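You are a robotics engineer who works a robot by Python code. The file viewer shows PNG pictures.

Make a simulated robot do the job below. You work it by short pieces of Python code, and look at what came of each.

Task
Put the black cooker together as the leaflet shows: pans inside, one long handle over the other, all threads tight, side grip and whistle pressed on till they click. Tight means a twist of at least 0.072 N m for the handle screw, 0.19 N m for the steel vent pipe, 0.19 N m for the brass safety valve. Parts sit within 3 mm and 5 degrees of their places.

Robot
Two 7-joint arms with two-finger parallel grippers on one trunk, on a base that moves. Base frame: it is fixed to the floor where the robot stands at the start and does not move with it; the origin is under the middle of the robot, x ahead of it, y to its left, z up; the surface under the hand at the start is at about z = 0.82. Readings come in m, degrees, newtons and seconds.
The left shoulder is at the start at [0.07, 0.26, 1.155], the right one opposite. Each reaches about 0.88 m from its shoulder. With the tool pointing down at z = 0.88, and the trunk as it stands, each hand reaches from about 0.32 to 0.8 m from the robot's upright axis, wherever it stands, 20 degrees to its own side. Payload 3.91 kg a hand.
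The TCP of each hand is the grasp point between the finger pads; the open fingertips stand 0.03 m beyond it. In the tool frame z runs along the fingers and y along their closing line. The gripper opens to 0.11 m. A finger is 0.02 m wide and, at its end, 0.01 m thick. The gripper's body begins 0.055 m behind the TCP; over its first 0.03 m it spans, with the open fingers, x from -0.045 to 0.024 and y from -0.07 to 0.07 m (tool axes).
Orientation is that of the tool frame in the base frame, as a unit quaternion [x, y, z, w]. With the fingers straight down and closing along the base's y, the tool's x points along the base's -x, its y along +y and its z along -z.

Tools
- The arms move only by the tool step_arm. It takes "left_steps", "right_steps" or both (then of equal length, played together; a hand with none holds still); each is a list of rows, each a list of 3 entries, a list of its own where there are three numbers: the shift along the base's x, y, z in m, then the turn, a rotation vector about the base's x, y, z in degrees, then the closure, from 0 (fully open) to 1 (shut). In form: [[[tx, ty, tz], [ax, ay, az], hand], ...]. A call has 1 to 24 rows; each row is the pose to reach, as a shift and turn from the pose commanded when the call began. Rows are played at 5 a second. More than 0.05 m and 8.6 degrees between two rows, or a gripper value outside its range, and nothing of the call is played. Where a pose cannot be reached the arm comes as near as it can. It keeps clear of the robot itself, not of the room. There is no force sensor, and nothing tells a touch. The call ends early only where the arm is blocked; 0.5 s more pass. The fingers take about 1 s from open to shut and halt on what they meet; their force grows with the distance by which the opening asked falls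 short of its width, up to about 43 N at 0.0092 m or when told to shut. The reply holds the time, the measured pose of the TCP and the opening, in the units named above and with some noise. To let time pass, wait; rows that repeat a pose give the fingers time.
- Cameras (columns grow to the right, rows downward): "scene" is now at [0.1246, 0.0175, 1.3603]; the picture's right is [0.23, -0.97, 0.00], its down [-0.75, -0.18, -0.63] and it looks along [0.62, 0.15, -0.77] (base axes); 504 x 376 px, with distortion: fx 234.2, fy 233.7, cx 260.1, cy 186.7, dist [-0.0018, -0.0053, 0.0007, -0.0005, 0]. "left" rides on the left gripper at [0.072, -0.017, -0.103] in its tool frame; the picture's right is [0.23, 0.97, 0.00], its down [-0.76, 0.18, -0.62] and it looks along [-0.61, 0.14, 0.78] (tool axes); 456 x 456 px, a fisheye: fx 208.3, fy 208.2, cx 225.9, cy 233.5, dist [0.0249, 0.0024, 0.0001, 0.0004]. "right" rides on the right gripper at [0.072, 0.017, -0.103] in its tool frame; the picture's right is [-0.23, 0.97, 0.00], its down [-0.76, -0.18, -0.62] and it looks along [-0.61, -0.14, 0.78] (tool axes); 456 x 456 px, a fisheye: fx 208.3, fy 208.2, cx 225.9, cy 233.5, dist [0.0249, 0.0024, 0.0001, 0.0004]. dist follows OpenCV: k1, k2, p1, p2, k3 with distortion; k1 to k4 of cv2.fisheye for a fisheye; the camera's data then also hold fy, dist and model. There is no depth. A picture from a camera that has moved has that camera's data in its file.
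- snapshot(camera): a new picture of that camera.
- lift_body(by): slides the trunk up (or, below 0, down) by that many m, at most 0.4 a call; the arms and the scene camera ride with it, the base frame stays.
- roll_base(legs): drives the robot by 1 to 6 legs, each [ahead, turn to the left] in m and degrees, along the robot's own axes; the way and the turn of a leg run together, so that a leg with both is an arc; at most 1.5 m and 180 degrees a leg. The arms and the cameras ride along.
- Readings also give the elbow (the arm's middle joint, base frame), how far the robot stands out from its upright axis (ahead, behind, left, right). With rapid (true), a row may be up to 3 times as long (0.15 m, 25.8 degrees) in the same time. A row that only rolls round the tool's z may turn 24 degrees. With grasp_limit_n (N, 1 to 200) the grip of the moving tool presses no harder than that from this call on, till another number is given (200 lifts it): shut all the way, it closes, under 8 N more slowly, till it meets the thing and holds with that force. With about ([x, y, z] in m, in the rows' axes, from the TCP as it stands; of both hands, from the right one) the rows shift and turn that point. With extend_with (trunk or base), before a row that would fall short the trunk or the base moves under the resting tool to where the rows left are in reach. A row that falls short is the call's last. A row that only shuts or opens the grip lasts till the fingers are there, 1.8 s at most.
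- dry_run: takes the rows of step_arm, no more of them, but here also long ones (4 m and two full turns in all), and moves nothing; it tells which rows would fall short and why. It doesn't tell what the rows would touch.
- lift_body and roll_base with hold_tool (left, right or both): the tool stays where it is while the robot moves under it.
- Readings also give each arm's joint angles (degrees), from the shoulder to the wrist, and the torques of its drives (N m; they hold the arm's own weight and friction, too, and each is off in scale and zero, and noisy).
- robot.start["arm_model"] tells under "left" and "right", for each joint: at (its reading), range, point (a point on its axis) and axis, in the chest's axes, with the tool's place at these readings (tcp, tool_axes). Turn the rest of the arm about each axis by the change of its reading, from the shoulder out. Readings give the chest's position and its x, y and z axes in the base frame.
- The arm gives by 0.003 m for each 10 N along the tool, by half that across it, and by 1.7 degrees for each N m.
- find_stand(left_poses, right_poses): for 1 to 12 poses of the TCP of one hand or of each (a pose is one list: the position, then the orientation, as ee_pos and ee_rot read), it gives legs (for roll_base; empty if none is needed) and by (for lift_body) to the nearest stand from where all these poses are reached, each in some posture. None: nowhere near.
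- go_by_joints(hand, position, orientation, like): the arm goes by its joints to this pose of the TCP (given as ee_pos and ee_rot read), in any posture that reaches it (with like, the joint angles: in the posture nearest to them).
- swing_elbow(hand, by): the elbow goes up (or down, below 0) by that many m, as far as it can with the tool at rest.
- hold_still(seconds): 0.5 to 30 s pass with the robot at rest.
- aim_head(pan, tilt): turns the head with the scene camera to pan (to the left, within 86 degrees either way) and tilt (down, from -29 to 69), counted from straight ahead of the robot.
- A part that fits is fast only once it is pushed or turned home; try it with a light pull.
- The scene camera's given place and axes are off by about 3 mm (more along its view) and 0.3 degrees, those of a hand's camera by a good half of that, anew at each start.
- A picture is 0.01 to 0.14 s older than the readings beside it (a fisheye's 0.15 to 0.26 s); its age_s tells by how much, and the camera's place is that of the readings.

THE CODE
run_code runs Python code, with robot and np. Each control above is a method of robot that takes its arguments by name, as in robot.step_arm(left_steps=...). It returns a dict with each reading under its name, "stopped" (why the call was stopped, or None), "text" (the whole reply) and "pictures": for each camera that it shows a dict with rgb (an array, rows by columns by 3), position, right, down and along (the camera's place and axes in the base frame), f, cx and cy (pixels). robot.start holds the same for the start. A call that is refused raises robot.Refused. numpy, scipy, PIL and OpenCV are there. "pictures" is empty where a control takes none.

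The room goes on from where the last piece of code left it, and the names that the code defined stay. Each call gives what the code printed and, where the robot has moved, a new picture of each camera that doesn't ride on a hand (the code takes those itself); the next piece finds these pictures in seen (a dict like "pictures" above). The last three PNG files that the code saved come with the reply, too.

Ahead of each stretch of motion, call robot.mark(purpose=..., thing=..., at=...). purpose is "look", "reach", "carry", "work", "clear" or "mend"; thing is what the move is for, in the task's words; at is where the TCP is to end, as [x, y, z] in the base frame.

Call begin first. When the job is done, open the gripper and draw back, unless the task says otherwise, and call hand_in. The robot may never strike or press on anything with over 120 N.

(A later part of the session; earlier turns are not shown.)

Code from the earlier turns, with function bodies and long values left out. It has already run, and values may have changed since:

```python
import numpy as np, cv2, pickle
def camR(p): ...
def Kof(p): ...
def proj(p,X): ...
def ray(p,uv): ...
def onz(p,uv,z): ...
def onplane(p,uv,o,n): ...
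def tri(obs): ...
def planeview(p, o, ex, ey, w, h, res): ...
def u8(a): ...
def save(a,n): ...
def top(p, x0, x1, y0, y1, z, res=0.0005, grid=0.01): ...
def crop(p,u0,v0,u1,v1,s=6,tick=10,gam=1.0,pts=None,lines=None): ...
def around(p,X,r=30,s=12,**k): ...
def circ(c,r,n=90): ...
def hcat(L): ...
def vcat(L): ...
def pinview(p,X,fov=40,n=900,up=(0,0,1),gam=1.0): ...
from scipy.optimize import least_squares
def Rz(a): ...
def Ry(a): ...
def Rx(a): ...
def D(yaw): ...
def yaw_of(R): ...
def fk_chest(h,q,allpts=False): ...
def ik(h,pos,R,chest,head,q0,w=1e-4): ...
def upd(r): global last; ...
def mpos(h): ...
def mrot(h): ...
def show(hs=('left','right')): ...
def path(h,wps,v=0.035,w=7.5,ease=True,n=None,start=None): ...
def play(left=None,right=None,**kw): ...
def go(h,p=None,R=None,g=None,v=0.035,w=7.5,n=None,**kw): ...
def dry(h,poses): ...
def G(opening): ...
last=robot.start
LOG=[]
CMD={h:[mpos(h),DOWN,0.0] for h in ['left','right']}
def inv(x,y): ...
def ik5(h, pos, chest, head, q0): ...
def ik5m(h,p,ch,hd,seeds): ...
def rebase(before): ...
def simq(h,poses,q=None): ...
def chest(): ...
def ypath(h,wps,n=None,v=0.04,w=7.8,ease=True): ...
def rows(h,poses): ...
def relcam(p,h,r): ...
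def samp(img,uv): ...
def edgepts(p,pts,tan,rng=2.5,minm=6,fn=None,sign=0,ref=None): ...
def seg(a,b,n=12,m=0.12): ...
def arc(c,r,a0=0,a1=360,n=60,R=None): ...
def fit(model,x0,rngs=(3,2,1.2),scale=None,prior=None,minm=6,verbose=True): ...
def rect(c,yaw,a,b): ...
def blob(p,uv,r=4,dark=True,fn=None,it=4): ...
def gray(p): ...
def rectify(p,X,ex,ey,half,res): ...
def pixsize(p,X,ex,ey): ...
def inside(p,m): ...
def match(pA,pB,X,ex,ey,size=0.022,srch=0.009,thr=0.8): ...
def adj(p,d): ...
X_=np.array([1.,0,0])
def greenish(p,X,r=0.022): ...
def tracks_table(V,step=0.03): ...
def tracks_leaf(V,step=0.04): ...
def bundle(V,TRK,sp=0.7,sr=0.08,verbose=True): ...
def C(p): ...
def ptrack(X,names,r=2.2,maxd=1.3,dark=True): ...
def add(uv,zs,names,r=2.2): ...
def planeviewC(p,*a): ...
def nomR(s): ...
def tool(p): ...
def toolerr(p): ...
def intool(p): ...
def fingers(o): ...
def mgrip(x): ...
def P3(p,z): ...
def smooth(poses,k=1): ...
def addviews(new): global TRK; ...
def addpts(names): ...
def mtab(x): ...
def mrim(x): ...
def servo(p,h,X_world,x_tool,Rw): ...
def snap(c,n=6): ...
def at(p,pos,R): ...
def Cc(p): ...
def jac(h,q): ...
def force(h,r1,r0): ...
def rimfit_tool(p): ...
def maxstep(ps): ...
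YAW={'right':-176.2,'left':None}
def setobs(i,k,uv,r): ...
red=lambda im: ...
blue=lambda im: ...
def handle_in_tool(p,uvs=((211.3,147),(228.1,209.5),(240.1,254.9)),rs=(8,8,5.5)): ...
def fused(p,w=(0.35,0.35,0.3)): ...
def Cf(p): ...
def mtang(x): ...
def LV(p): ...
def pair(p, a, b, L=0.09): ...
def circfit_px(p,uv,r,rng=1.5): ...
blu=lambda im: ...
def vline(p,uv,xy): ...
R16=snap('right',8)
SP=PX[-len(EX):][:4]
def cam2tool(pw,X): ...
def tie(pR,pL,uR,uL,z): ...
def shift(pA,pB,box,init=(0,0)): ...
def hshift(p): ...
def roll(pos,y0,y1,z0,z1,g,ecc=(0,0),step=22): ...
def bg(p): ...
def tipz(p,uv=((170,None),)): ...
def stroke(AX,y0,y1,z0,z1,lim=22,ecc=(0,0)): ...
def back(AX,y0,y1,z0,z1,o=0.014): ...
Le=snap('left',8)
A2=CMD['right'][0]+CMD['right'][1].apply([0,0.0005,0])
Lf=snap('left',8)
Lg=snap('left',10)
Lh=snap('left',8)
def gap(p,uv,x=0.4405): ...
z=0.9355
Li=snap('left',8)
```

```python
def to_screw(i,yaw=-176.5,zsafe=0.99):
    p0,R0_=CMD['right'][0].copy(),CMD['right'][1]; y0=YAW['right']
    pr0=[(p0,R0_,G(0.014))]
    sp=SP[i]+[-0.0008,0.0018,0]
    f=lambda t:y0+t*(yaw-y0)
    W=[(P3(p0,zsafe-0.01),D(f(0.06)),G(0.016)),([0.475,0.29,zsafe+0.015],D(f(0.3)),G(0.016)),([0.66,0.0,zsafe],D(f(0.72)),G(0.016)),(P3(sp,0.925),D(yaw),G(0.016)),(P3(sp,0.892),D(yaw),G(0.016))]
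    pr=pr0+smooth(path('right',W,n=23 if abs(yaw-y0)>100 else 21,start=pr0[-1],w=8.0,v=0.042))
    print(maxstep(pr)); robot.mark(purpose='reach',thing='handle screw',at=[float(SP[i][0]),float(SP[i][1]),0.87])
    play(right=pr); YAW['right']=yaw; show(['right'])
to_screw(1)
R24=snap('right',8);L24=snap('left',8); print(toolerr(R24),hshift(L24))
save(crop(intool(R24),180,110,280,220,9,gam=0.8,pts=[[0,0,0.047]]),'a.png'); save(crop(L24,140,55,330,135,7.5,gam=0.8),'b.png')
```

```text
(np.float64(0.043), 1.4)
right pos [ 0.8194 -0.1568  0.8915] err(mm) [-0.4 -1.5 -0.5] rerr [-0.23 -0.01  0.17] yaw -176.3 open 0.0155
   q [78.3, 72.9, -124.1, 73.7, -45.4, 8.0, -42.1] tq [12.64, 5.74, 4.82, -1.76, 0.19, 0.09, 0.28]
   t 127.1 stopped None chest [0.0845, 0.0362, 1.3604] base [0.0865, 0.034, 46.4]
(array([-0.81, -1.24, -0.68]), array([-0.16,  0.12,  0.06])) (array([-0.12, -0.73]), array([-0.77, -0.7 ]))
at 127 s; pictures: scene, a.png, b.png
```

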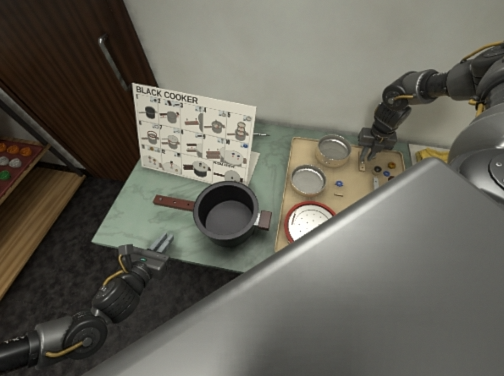

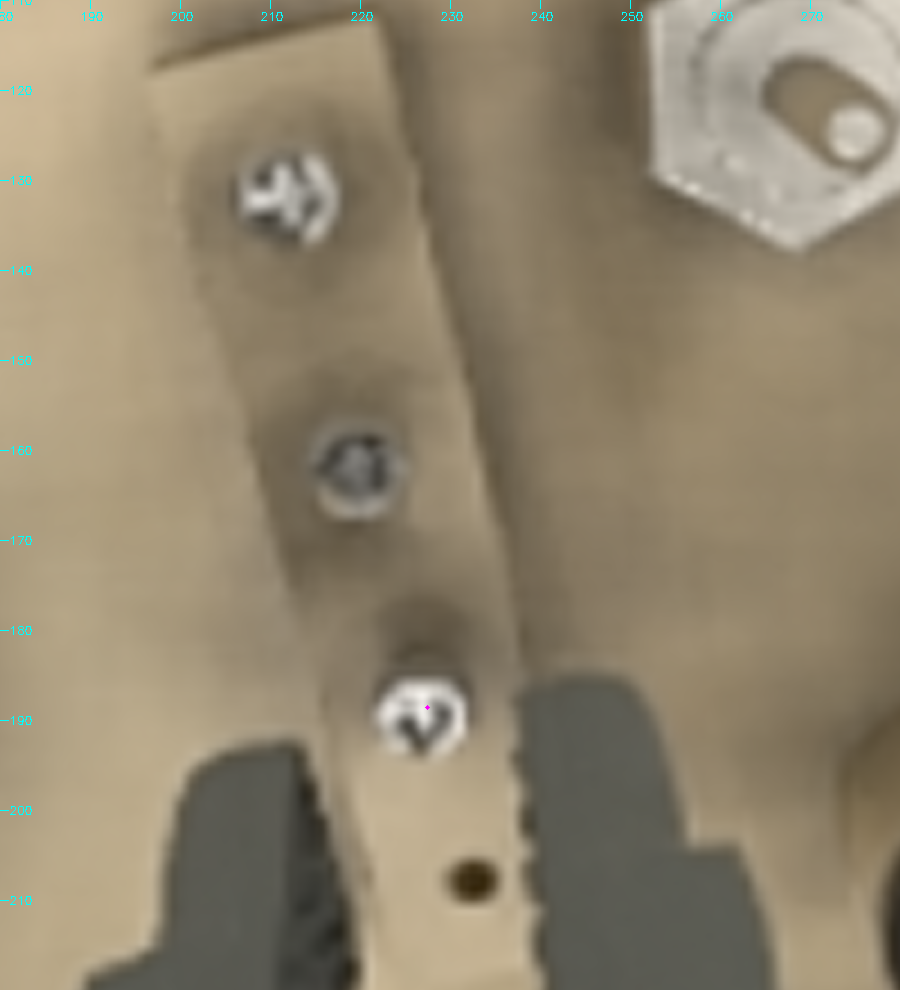

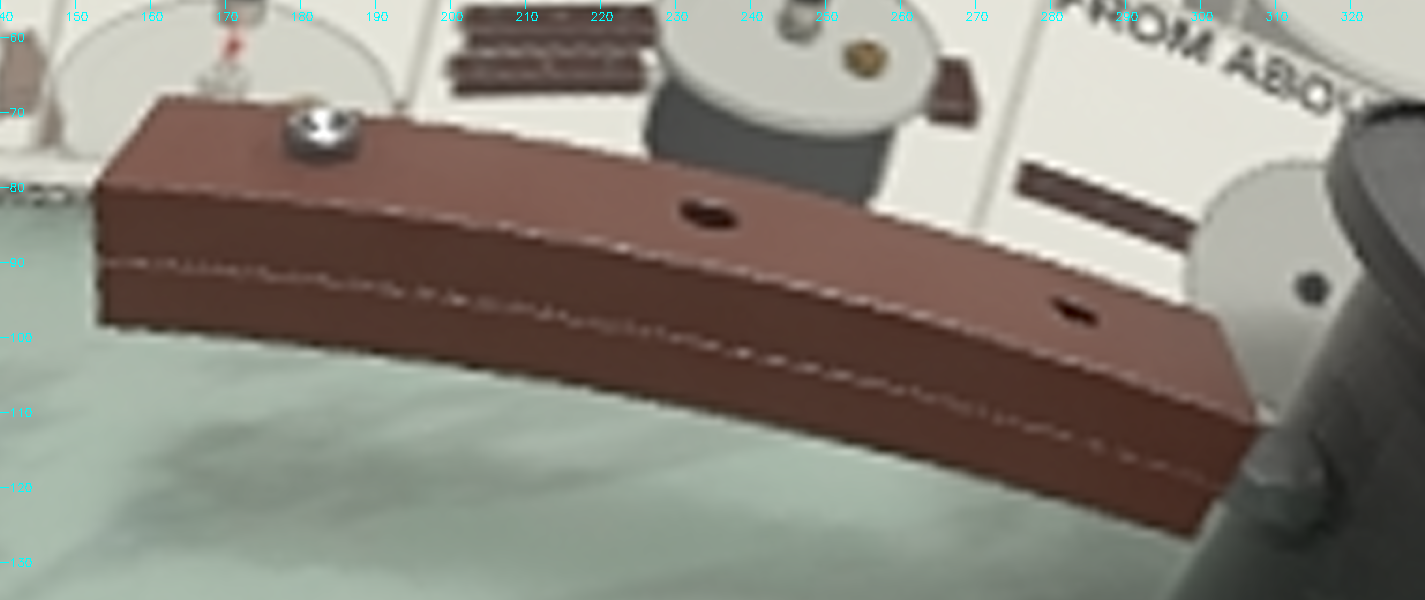

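```python
def pairz(q,a,b,L,z0=0.046):
    z=least_squares(lambda z:(np.linalg.norm(onz(q,a,z[0])-onz(q,b,z[0]))-L)*1e3,[z0]).x[0]; return onz(q,a,z)
print(pairz(intool(R16),(227,190.5),(211.8,133.8),0.048)*1e3,pairz(intool(R24),(226.8,189.6),(212,131.8),0.048)*1e3)
d=onz(intool(R24),(226.8,189.6),0.0455); print(d*1e3)
def pick_screw(d,dz=0.0241):
    Rr=CMD['right'][1]; tgt=CMD['right'][0]+Rr.apply([d[0],d[1],d[2]-dz]); print(tgt); z=CMD['right'][0][2]
    pr=[(P3(tgt,z+f*(tgt[2]-z)),Rr,G(0.015)) for f in (0.25,0.6,0.88,1)]+[(tgt,Rr,1.0)]*3
    play(right=pr,grasp_limit_n=30); print(last['right_opening'])
    robot.mark(purpose='carry',thing='handle screw',at=[0.455,0.388,0.94])
    y=YAW['right']
    play(right=[(P3(tgt,z),D(y+dy),1.0) for z,dy in ((0.876,0),(0.886,0),(0.90,1.5),(0.918,7))]); YAW['right']=y+7
    print(last['right_opening'])
pick_screw(d)
R25=snap('right',8)
save(crop(intool(R25),200,170,260,225,14,gam=0.8,lines=[circ([0,0,0.0245],0.004),circ([0,0,0.0435],0.0022)]),'a.png')
HI=onz(LV(L24),blob(L24,(283.3,96.4),5),0.9075); print(HI,onz(LV(L24),(283.3,96.4),0.9075))
```

```text
[-1.66317348 -0.78670652 47.09837731] [ 0.06548451 -0.56837871 45.27900617]
[-4.22508032e-02 -5.91534311e-01  4.55000000e+01]
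[ 0.81970296 -0.15466493  0.8706    ]
0.0077
0.0077
[0.45486469 0.38790751 0.9075    ] [0.45548303 0.38786242 0.9075    ]
at 131 s; pictures: scene, a.png
```

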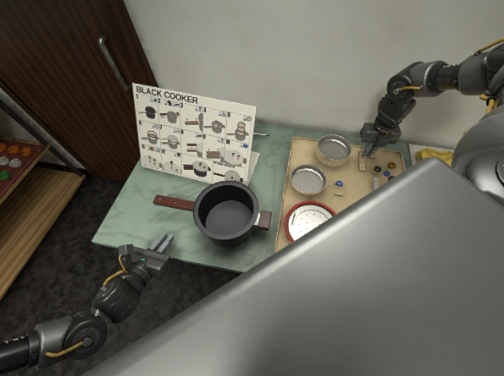

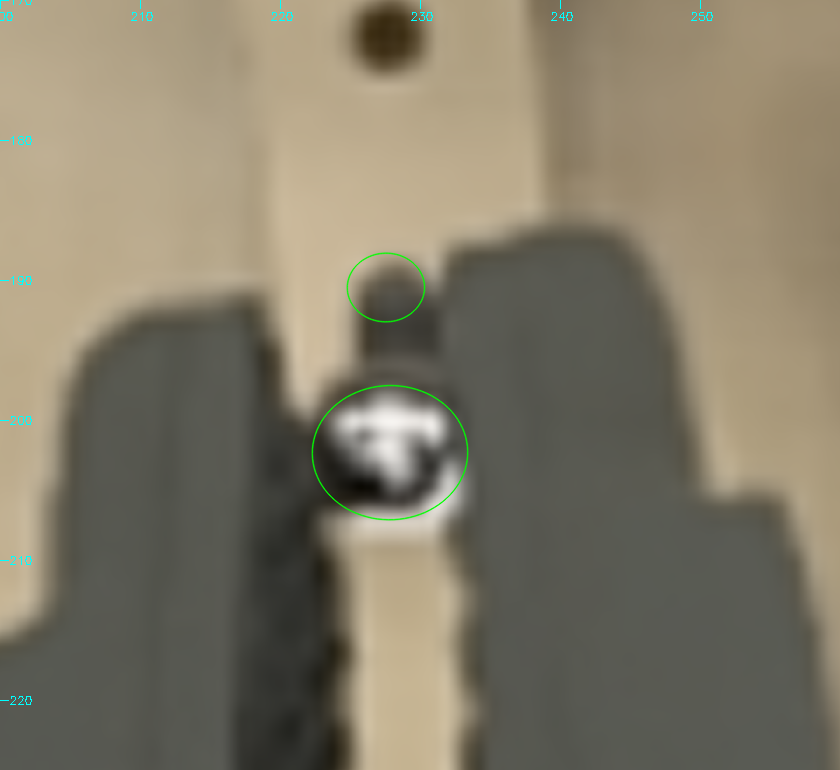

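```python
HI=np.array([0.4553,0.3882,0.9075])
pr,yr=ypath('right',[([0.78,-0.12,0.98],-150,None),([0.61,0.05,1.02],-97,None),([0.475,0.28,1.02],-35,None),(P3(HI,0.995),0,None),(P3(HI,0.962),3,None)],n=24,w=8.2)
pr=smooth(pr); print(maxstep(pr))
play(right=pr); YAW['right']=yr; show(['right'])
R26=snap('right',8);L26=snap('left',8); print(toolerr(R26))
save(hcat([crop(R26,200,165,260,225,11,gam=0.7),crop(L26,260,50,330,110,11,gam=0.7)]),'a.png')
```

```text
(np.float64(0.036), 7.8)
right pos [0.4542 0.3868 0.9619] err(mm) [-1.1 -1.4 -0.1] rerr [ 0.11  0.12 -0.02] yaw 3.0 open 0.0077
   q [88.6, -1.5, -119.1, 81.0, -60.8, 3.0, -143.1] tq [22.83, 0.98, 6.53, -0.93, 0.29, 0.11, 0.26]
   t 135.9 stopped None chest [0.084, 0.0355, 1.3648] base [0.0865, 0.0341, 46.4]
(array([-0.53, -1.2 ,  0.89]), array([ 0.17,  0.06, -0.07]))
at 136 s; pictures: scene, a.png
```

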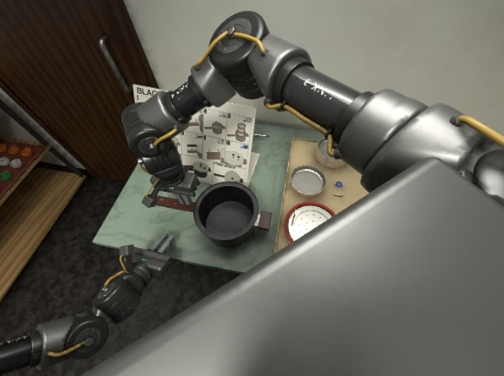

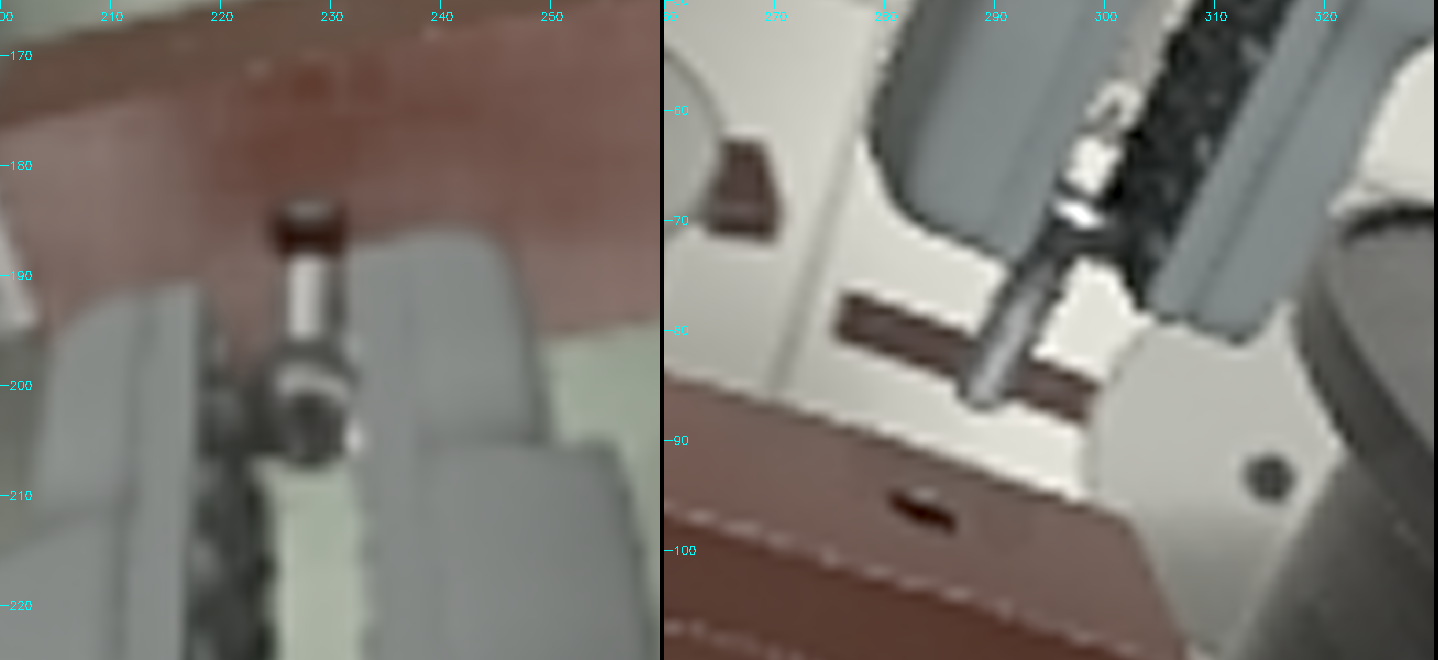

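```python
pR,Hh=tie(Cf(R26),LV(L26),(228.0,185.4),(283.6,96.4),0.9075); print(Hh,pR['position']-Cf(R26)['position'])
XX={}
for n,a,b in (('tip',(228.4,191.1),(288.6,86.2)),('head',(227.8,203.0),(298.2,67.3))):
    X,e=tri([(pR,a),(LV(L26),b)]); XX[n]=X-Hh; print(n,((X-Hh)*1e3).round(2),e,'tool',(cam2tool(pR,X)*1e3).round(2))
print('hole in tool',(cam2tool(pR,Hh)*1e3).round(2))
r0=last; p0=CMD['right'][0].copy(); Rn=CMD['right'][1]
if np.abs(XX['tip'][:2]).max()<0.0015:
    pa=p0-XX['tip']; pb=p0-(XX['tip']+XX['head'])/2
    pr=[(P3(pa,z),Rn,1.0) for z in (0.957,0.952,0.949,0.947)]+[(P3(pb,z),Rn,1.0) for z in (0.944,0.941,0.939,0.938)]
    play(right=pr); show(['right']); print(force('right',last,r0))
    R27=snap('right',6);L27=snap('left',8); print(hshift(L27))
    save(hcat([crop(R27,200,175,260,225,11,gam=0.7),crop(L27,260,65,330,115,11,gam=0.7)]),'a.png')
```

```text
[0.45570923 0.38754699 0.9075    ] [ 0.00015443 -0.00022621  0.        ]
tip [-0.45  0.05 11.58] [0.23, 0.21] tool [-0.45  0.42 43.2 ]
head [-1.17 -0.52 31.68] [0.14, 0.13] tool [ 0.32 -0.07 23.1 ]
hole in tool [-0.9   0.33 54.78]
right pos [0.4564 0.3871 0.9386] err(mm) [ 0.3 -1.3  0.6] rerr [ 0.11  0.23 -0.14] yaw 2.9 open 0.0078
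   q [86.0, -2.3, -120.6, 77.9, -59.2, 2.2, -144.7] tq [22.17, -0.02, 5.62, -1.58, 0.48, -0.01, 0.2]
   t 137.6 stopped None chest [0.0838, 0.0356, 1.3648] base [0.0865, 0.0341, 46.4]
[ 0.   1.5 -3.1]
(array([ 0.07, -0.26]), array([-0.38, -0.17]))
at 138 s; pictures: scene, a.png
```

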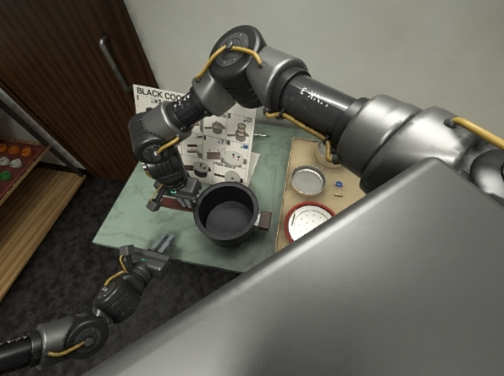

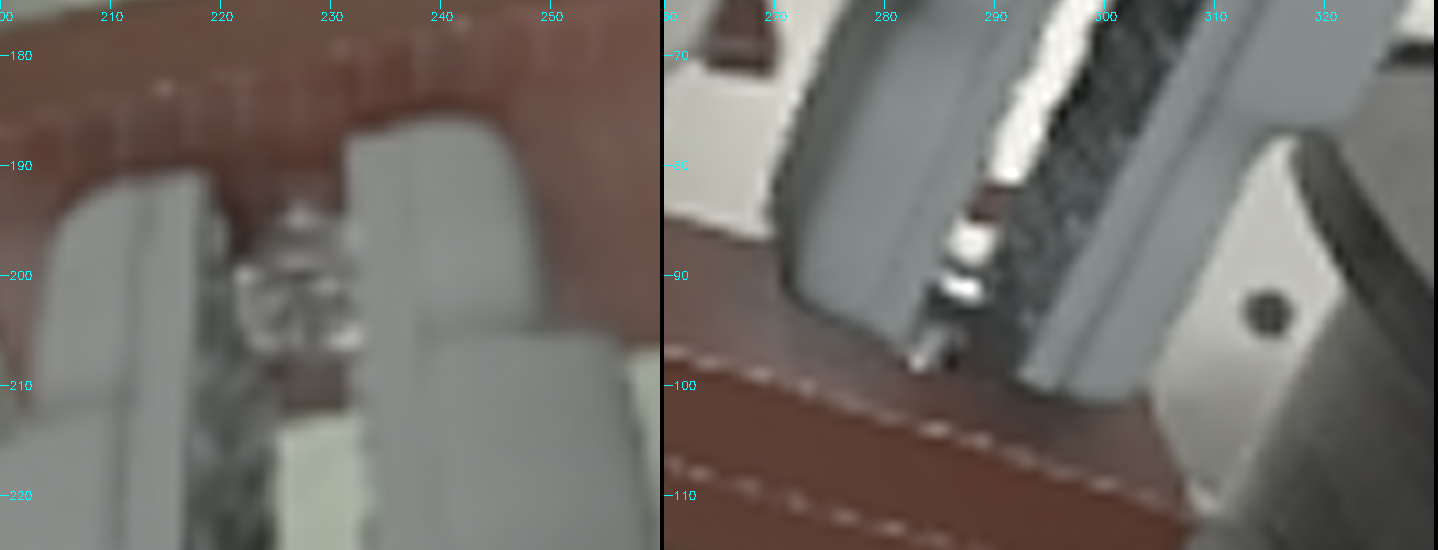

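```python
robot.mark(purpose='work',thing='handle screw',at=[0.456,0.388,0.936])
AX=CMD['right'][0].copy()
def hheight(p,uv,H): return (vline(LV(p),uv,H)[2]-H[2])*1e3
print(hheight(L27,(287.7,89.0),Hh))
play(right=roll(AX,3,-330,0.938,0.937,1.0),grasp_limit_n=200); YAW['right']=-330; print(mpos('right'),last['right_opening'],last['right_joint angles'],last['right_joint torques'])
back(AX,-330,3,0.9375,0.9375,o=0.013); La=snap('left',6); Ra=snap('right',4); print(hshift(La))
save(hcat([crop(Ra,205,180,255,220,14,gam=0.7),crop(La,265,78,315,118,14,gam=0.7)]),'a.png')
```

```text
8.523165420120327
[0.4569 0.3874 0.9367] 0.0077 [70.2, 1.5, -88.7, 70.1, -83.8, -18.9, 172.8] [20.83, -1.67, 5.53, 1.27, 0.33, 0.2, 0.23]
back [0.4574 0.388  0.936 ] tq7 0.21
(array([ 0.26, -1.14]), array([-0.76, -0.83]))
at 145 s; pictures: scene, a.png
```

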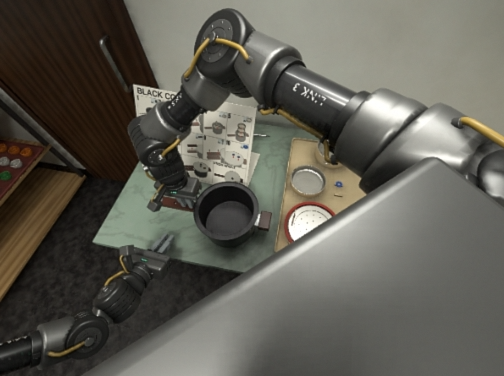

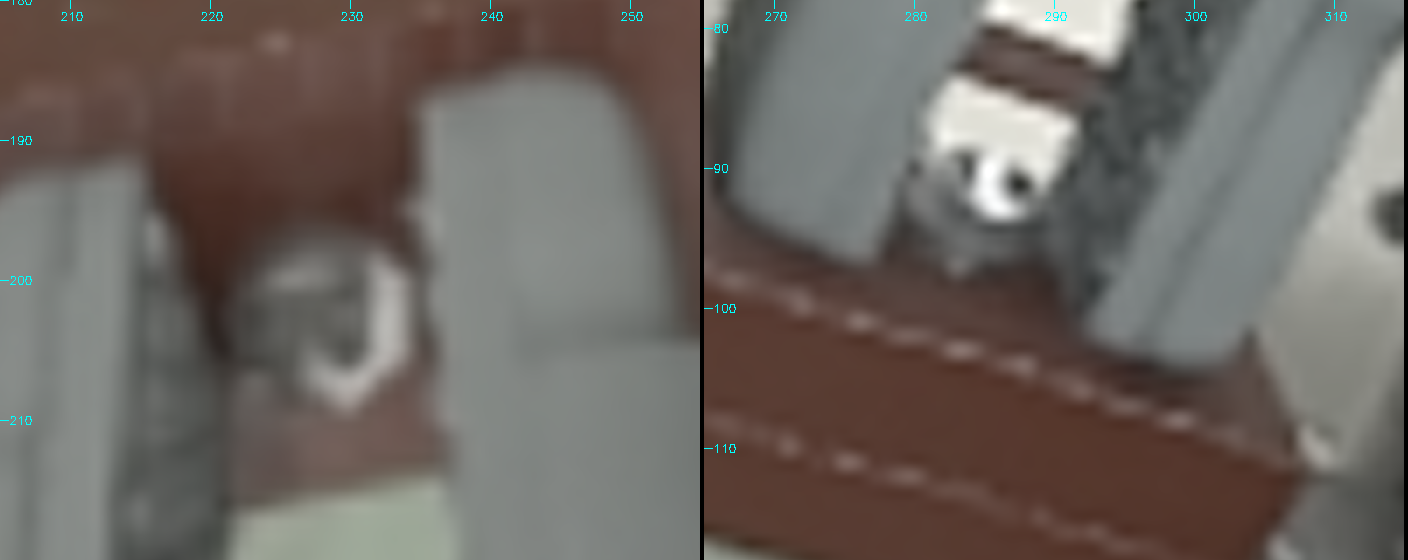

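```python
print(hheight(La,(285.7,90.3),Hh))
stroke(AX,3,-326,0.937,0.9364,lim=200)
back(AX,-326,24,0.9368,0.9368,o=0.013)
stroke(AX,24,-326,0.9364,0.936,lim=200)
back(AX,-326,3,0.9366,0.9366,o=0.013); Lb=snap('left',8); Rb=snap('right',4); print(hshift(Lb))
save(hcat([crop(Rb,205,180,255,220,14,gam=0.7),crop(Lb,265,78,315,118,14,gam=0.7)]),'a.png')
```

```text
6.519183617056168
stroke end [0.4571 0.3883 0.9359] yaw err 0.80 open 0.0077 q [74.8, 1.3, -97.5, 72.3, -77.9, -11.8, 172.2] tq [22.05, -0.83, 6.53, 0.77, 0.34, 0.19, 0.26]
back [0.4573 0.3873 0.936 ] tq7 0.24
stroke end [0.4564 0.3895 0.9362] yaw err 0.91 open 0.0077 q [74.1, 1.1, -96.9, 71.5, -78.2, -12.7, 171.4] tq [20.91, -0.73, 6.25, 0.7, 0.45, 0.25, 0.2]
back [0.456  0.3891 0.9362] tq7 0.27
(array([-0.98,  0.38]), array([-1.37,  0.14]))
at 162 s; pictures: scene, a.png
```

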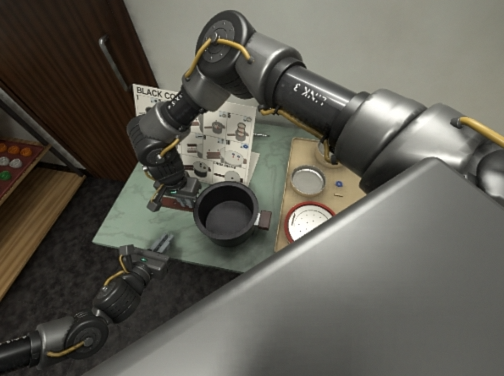

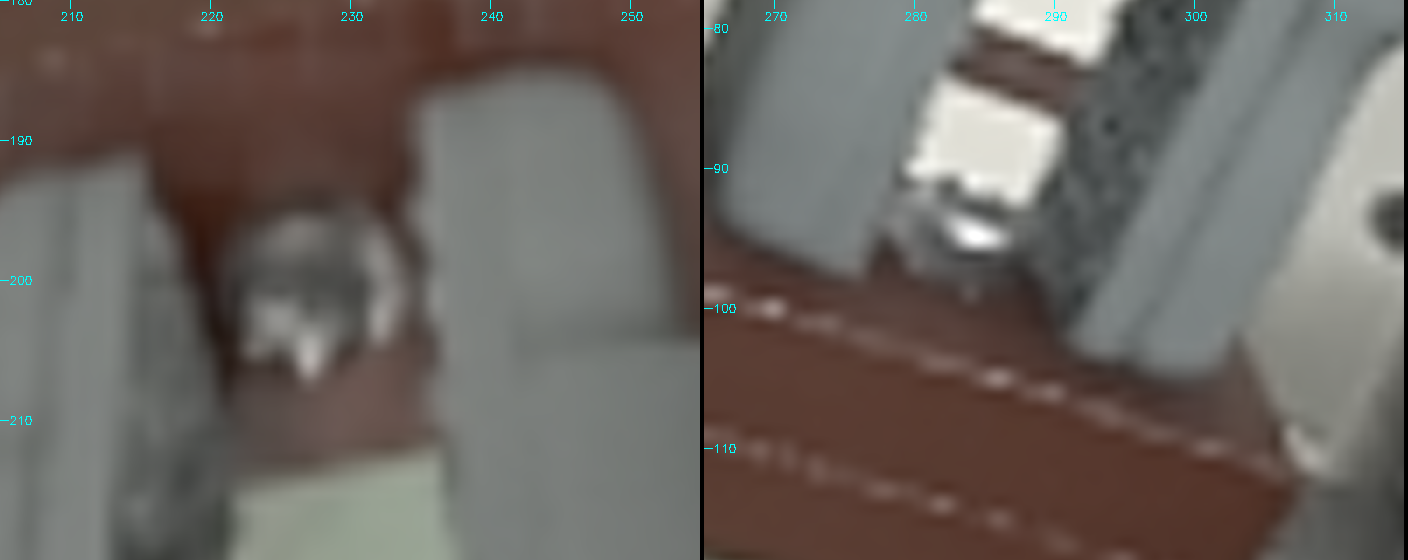

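```python
def recenter(p,uv,zt):
    d=onz(intool(p),uv,zt); print('off',(d*1e3).round(2)); return CMD['right'][0]+CMD['right'][1].apply([d[0],d[1],0])
AX=recenter(Rb,(227.3,200.6),0.0255)
stroke(AX,3,-320,0.9362,0.9358,lim=200)
back(AX,-320,-5,0.9364,0.9364,o=0.013); Lc=snap('left',8); Rc=snap('right',4); print(hshift(Lc))
save(hcat([crop(Rc,205,180,255,220,14,gam=0.7),crop(Lc,265,78,315,118,14,gam=0.7)]),'a.png')
```

```text
off [ 0.96 -0.16 25.5 ]
stroke end [0.4563 0.3883 0.9355] yaw err 0.75 open 0.0075 q [74.7, 1.4, -97.8, 72.6, -77.5, -12.1, 166.4] tq [19.71, -1.29, 5.36, 1.42, -0.13, 0.53, 0.28]
back [0.456  0.3878 0.9355] tq7 0.23
(array([-0.42,  0.  ]), array([-0.86,  0.17]))
at 170 s; pictures: scene, a.png
```

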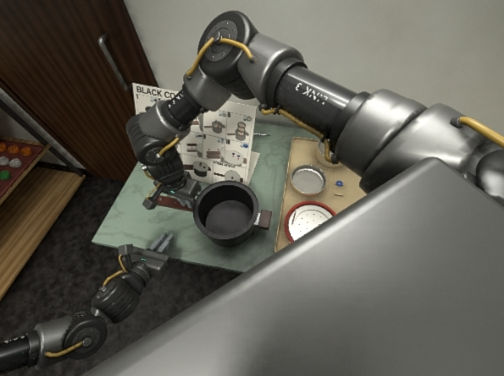

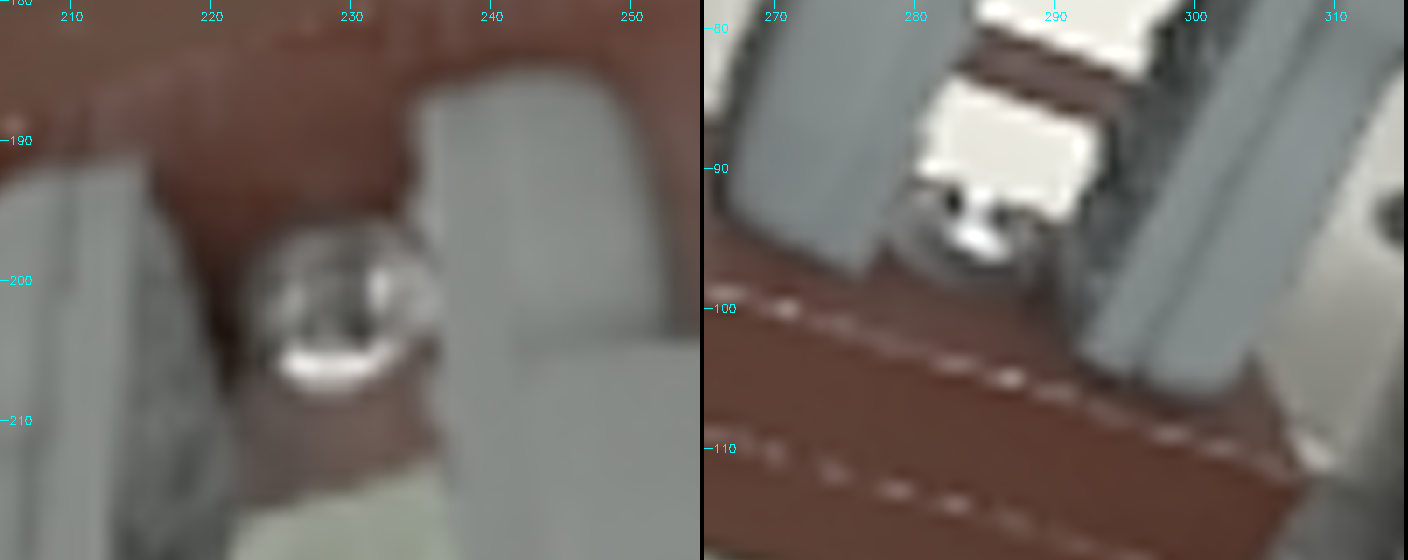

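```python
print(last['right_joint torques'])
AX=recenter(Rc,(229.2,201.5),0.0255); z=0.9364
def check(AX,y0,z,turn=45):
    play(right=[(P3(AX,z),D(y0),G(0.012)),(P3(AX,z),D(y0),1.0),(P3(AX,z),D(y0),1.0),(P3(AX,z),D(y0-1.5),1.0)],grasp_limit_n=200)
    print('small',mpos('right'),last['right_opening'],last['right_joint torques'])
    play(right=[(P3(AX,z),D(y0-turn*f),1.0) for f in (0.15,0.4,0.65,0.85,0.96,1.0)]); YAW['right']=y0-turn
    print('twist',mpos('right'),last['right_opening'],last['right_joint torques'])
check(AX,-5,z,30)
Ld=snap('left',8); print(hshift(Ld))
save(hcat([crop(p,272,83,298,105,26,gam=0.8) for p in (Lc,Ld)]),'a.png')
```

```text
[22.24, 0.95, 5.67, -2.03, 0.1, 0.11, 0.23]
off [-0.09  1.02 25.5 ]
small [0.456  0.3886 0.9355] 0.0077 [22.2, 1.0, 5.94, -1.97, 0.35, 0.07, 0.25]
twist [0.4566 0.3886 0.9355] 0.0077 [22.75, 0.97, 6.25, -1.45, 0.25, -0.1, 0.27]
(array([-0.77, -0.82]), array([-1.54, -0.56]))
at 172 s; pictures: scene, a.png
```

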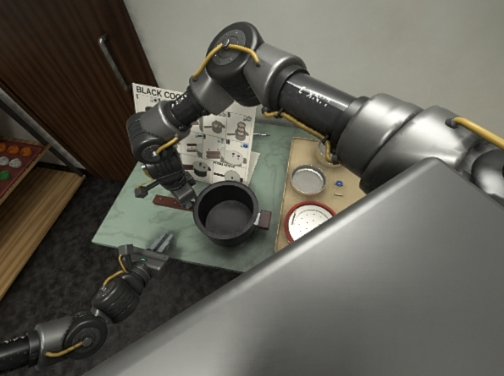

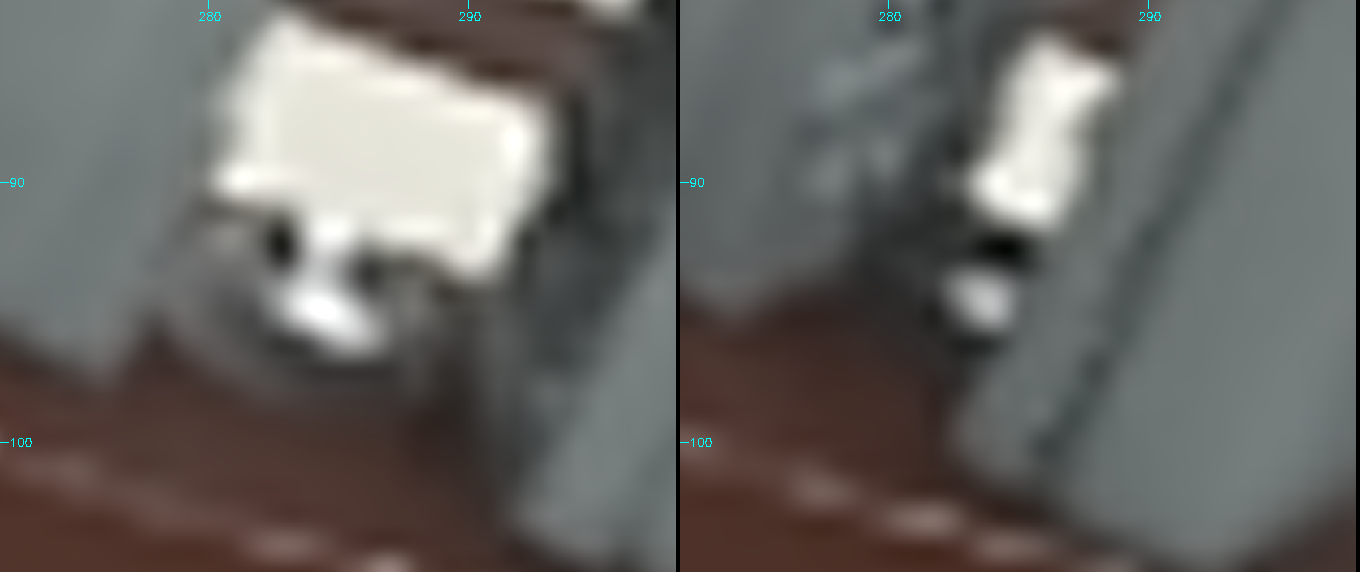

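```python
play(right=roll(AX,-35,-310,0.9363,0.936,1.0)+[(P3(AX,0.936),D(y),1.0) for y in (-316,-318)]); YAW['right']=-318; print(mpos('right'),last['right_opening'],last['right_joint torques'])
back(AX,-318,-5,0.9366,0.9366,o=0.013); Le=snap('left',8); Re=snap('right',4); print(hshift(Le),last['right_joint torques'])
save(hcat([crop(Re,212,188,242,213,22,gam=0.7),crop(Le,272,83,298,105,26,gam=0.8)]),'a.png')
```

```text
[0.4566 0.3884 0.9355] 0.0076 [20.6, -0.47, 6.18, 0.71, 0.49, 0.21, 0.39]
back [0.4556 0.3893 0.9358] tq7 0.38
(array([-2.16, -1.63]), array([-1.21, -2.02])) [22.47, 0.84, 3.94, -1.22, 0.39, 0.39, 0.38]
at 179 s; pictures: scene, a.png
```

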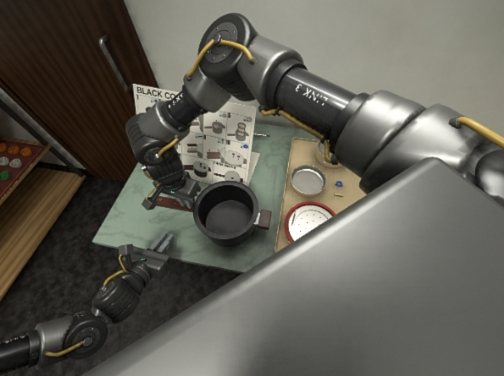

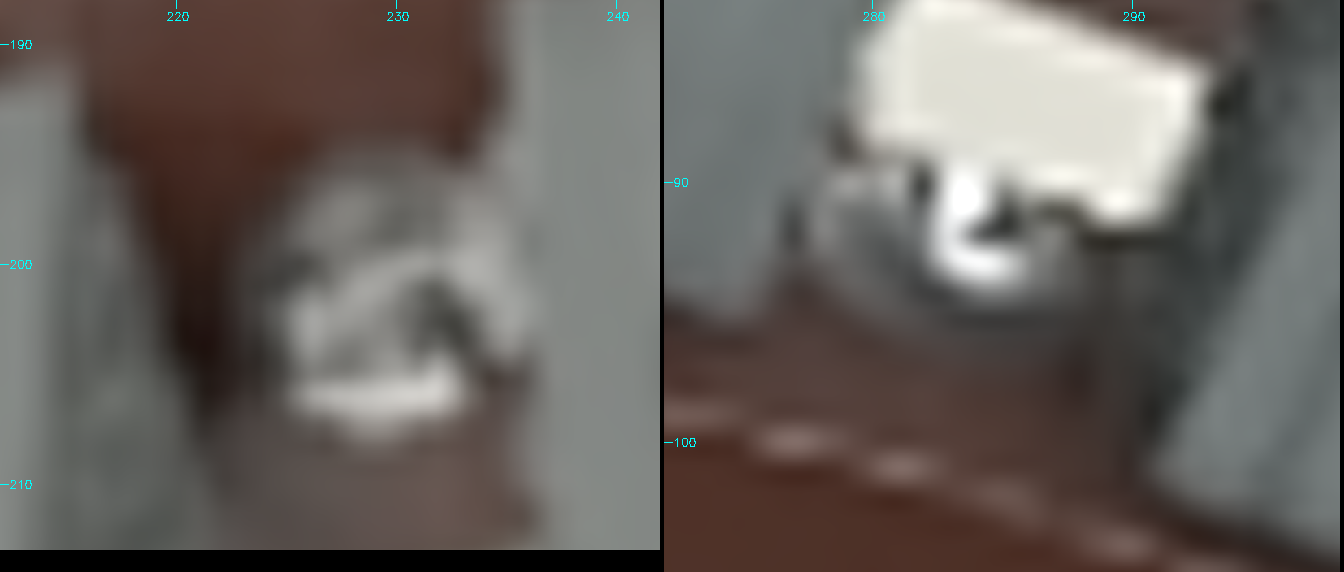

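```python
print(bg(Lc),bg(Ld),bg(Le)); show()
for r in LOG[-6:]: print(r['left_ee_pos'],r['left_joint torques'],r['right_joint torques'],r['chest position'],r['right_joint angles'])
save(crop(Le,0,0,456,230,3,tick=20),'a.png'); save(crop(Re,0,0,456,300,3,tick=20),'b.png')
Se=snap('scene',4); save(crop(Se,90,120,290,290,6,tick=20),'c.png')
```

```text
(array([0.4, 0.2]), array([0.55, 0.06])) (array([0.1, 0.1]), array([ 0.13, -0.17])) (array([ 0.14, -1.04]), array([ 0.06, -1.62]))
left pos [0.3321 0.4216 0.8752] err(mm) [-2.  -1.4  1.1] rerr [ 0.16 -0.18 -0.04] yaw 179.7 open 0.0108
   q [50.2, 33.5, -124.3, 100.5, 39.7, -24.6, -125.5] tq [16.02, 3.25, 5.25, 4.68, 1.69, 0.6, 0.08]
right pos [0.4556 0.3893 0.9358] err(mm) [ 0.3  0.1 -0.8] rerr [ 0.11 -0.01  1.22] yaw -3.8 open 0.0125
   q [89.0, -4.5, -127.0, 78.8, -53.4, 5.7, -134.3] tq [22.47, 0.84, 3.94, -1.22, 0.39, 0.39, 0.38]
   t 179.2 stopped None chest [0.0838, 0.0369, 1.3626] base [0.0865, 0.0341, 46.4]
[0.3331, 0.4229, 0.8748] [15.78, 3.63, 5.18, 4.48, 1.49, 0.61, 0.13] [19.71, -1.29, 5.36, 1.42, -0.13, 0.53, 0.28] [0.0848, 0.0369, 1.3612] [74.7, 1.4, -97.8, 72.6, -77.5, -12.1, 166.4]
[0.3332, 0.4227, 0.8751] [14.85, 3.06, 5.19, 4.55, 1.61, 0.59, 0.13] [22.24, 0.95, 5.67, -2.03, 0.1, 0.11, 0.23] [0.0844, 0.0367, 1.3599] [89.9, -4.7, -128.1, 79.7, -52.4, 6.2, -133.2]
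[0.3324, 0.4214, 0.8751] [15.58, 4.0, 5.05, 4.75, 1.52, 0.45, 0.09] [22.2, 1.0, 5.94, -1.97, 0.35, 0.07, 0.25] [0.0846, 0.0364, 1.3598] [89.7, -4.8, -127.8, 79.3, -52.7, 6.3, -132.0]
[0.3324, 0.4214, 0.8752] [15.34, 3.63, 5.1, 4.77, 1.49, 0.47, 0.09] [22.75, 0.97, 6.25, -1.45, 0.25, -0.1, 0.27] [0.0845, 0.0363, 1.3599] [86.9, -3.0, -122.0, 77.9, -58.3, 3.3, -107.2]
[0.3323, 0.4214, 0.8752] [15.31, 3.68, 4.97, 4.61, 1.49, 0.52, 0.08] [20.6, -0.47, 6.18, 0.71, 0.49, 0.21, 0.39] [0.0841, 0.0364, 1.3621] [75.0, 1.0, -98.7, 72.2, -77.0, -11.4, 164.2]
[0.3321, 0.4216, 0.8752] [16.02, 3.25, 5.25, 4.68, 1.69, 0.6, 0.08] [22.47, 0.84, 3.94, -1.22, 0.39, 0.39, 0.38] [0.0838, 0.0369, 1.3626] [89.0, -4.5, -127.0, 78.8, -53.4, 5.7, -134.3]
at 179 s; pictures: a.png, b.png, c.png
```

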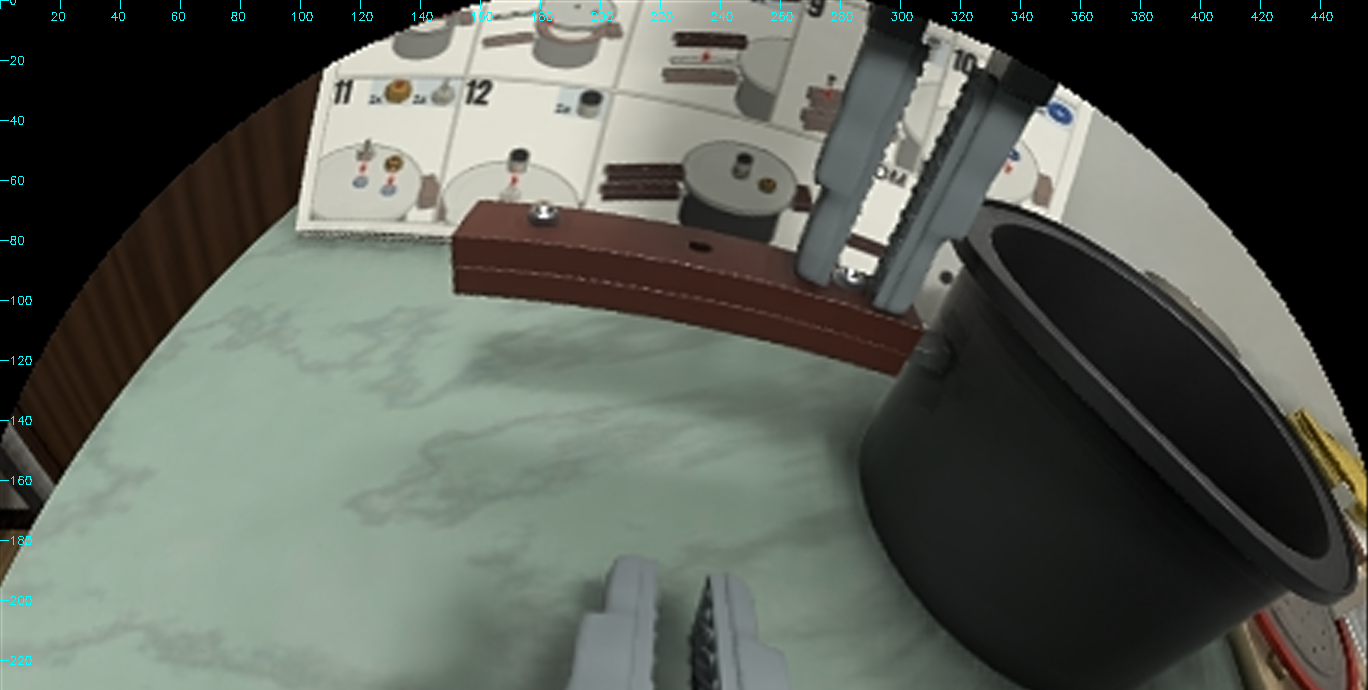

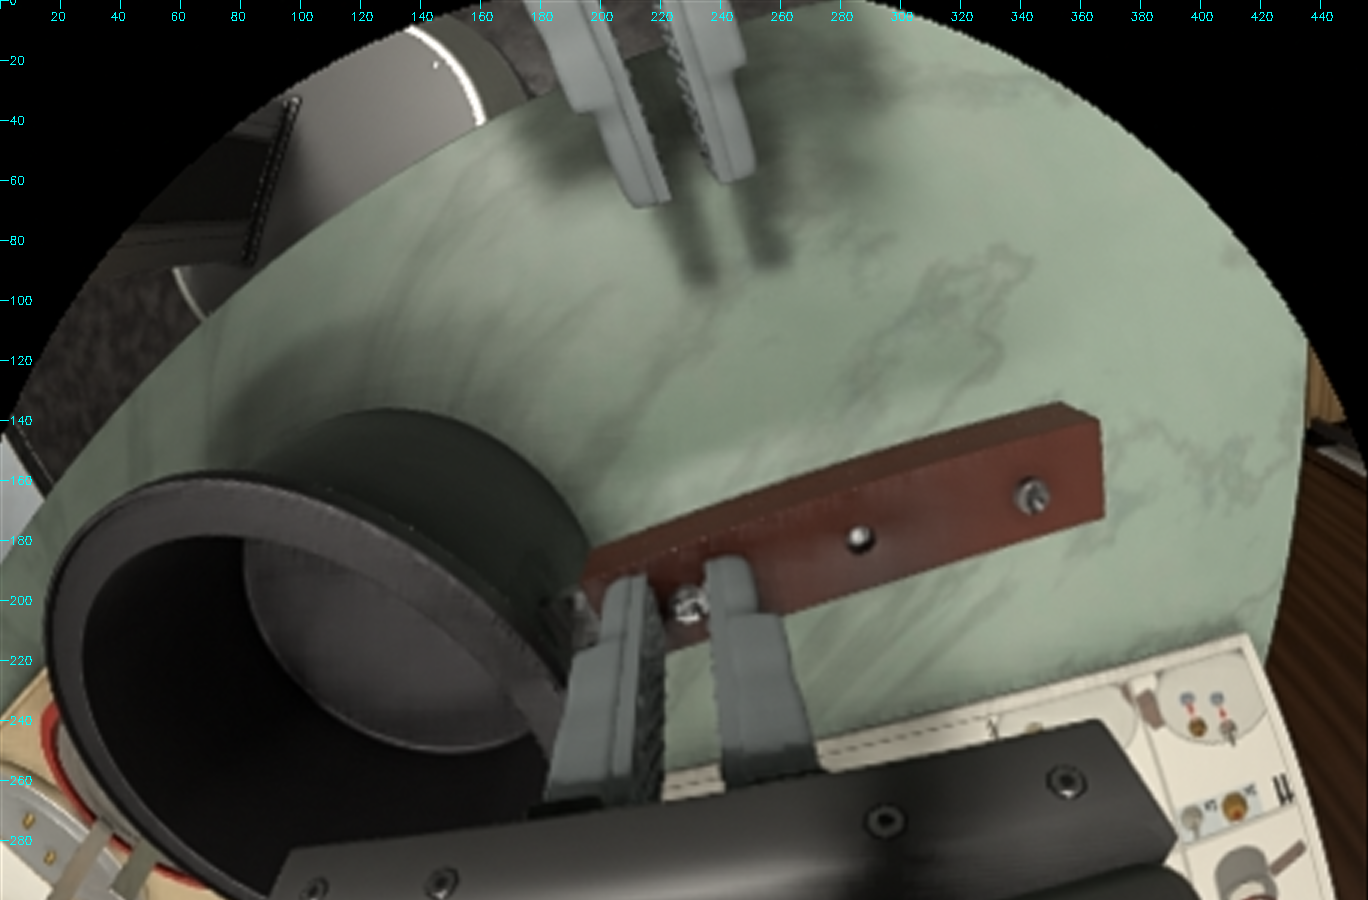

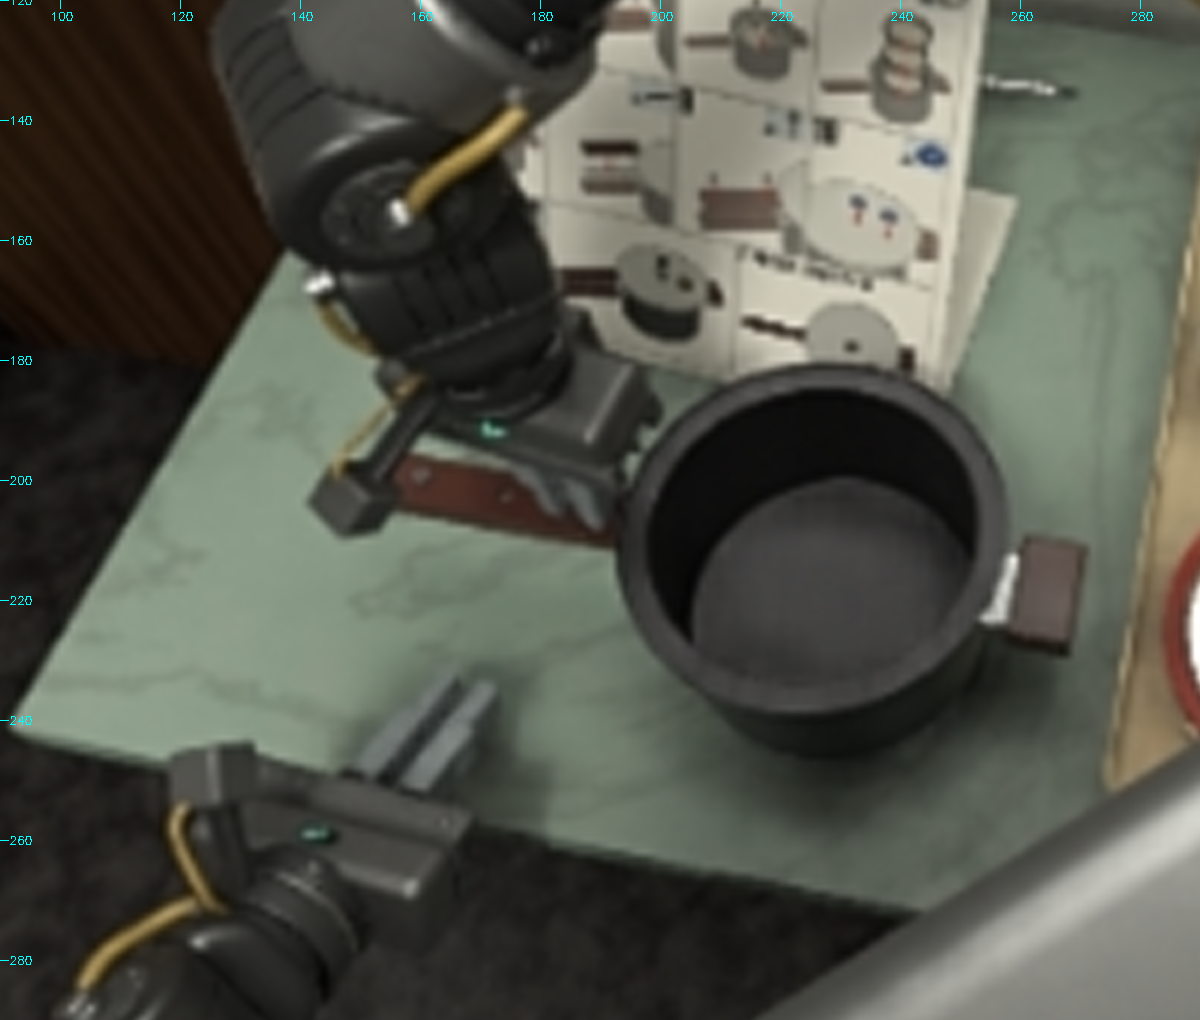

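```python
Lf=snap('left',8); Rf=snap('right',4); print(bg(Lf),hshift(Lf),toolerr(Rf),toolerr(Re))
save(hcat([crop(Rf,212,188,242,213,22,gam=0.7),crop(Lf,272,83,298,105,26,gam=0.8)]),'a.png')
print(LOG[-1]['text'])
```

```text
(array([ 0.14, -1.04]), array([ 0.05, -1.62])) (array([-2.17, -1.63]), array([-1.21, -2.03])) (array([-1.41, -0.92, -0.68]), array([-0.05,  0.  ,  0.98])) (array([-1.41, -0.92, -0.68]), array([-0.05,  0.  ,  0.98]))
clock: 179.2
left_ee_pos: [0.3321, 0.4216, 0.8752]
left_ee_rot: [0.852, -0.001, 0.524, -0.001]
left_opening: 0.0108
left_joint angles: [50.2, 33.5, -124.3, 100.5, 39.7, -24.6, -125.5]
left_joint torques: [16.02, 3.25, 5.25, 4.68, 1.69, 0.6, 0.08]
left_elbow: [-0.0189, 0.5726, 1.1396]
right_ee_pos: [0.4556, 0.3893, 0.9358]
right_ee_rot: [0.033, 0.999, 0.001, 0.0]
right_opening: 0.0125
right_joint angles: [89.0, -4.5, -127.0, 78.8, -53.4, 5.7, -134.3]
right_joint torques: [22.47, 0.84, 3.94, -1.22, 0.39, 0.39, 0.38]
right_elbow: [0.5413, 0.2181, 1.3374]
right joints allow a turn about the tool's z of: [320.0, -50.0]
trunk travel left (down, up): [-0.873, 0.067]
robot x, y, heading: [0.0865, 0.0341, 46.4]
stands out: [0.57, 0.284, 0.529, 0.323]
chest position: [0.0838, 0.0369, 1.3626]
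chest axes: [[0.6914, 0.7224, -0.0001], [-0.7224, 0.6914, -0.0005], [-0.0003, 0.0004, 1.0]]
head pan, tilt: [-32.1, 57.9]
at 179 s; pictures: a.png
```

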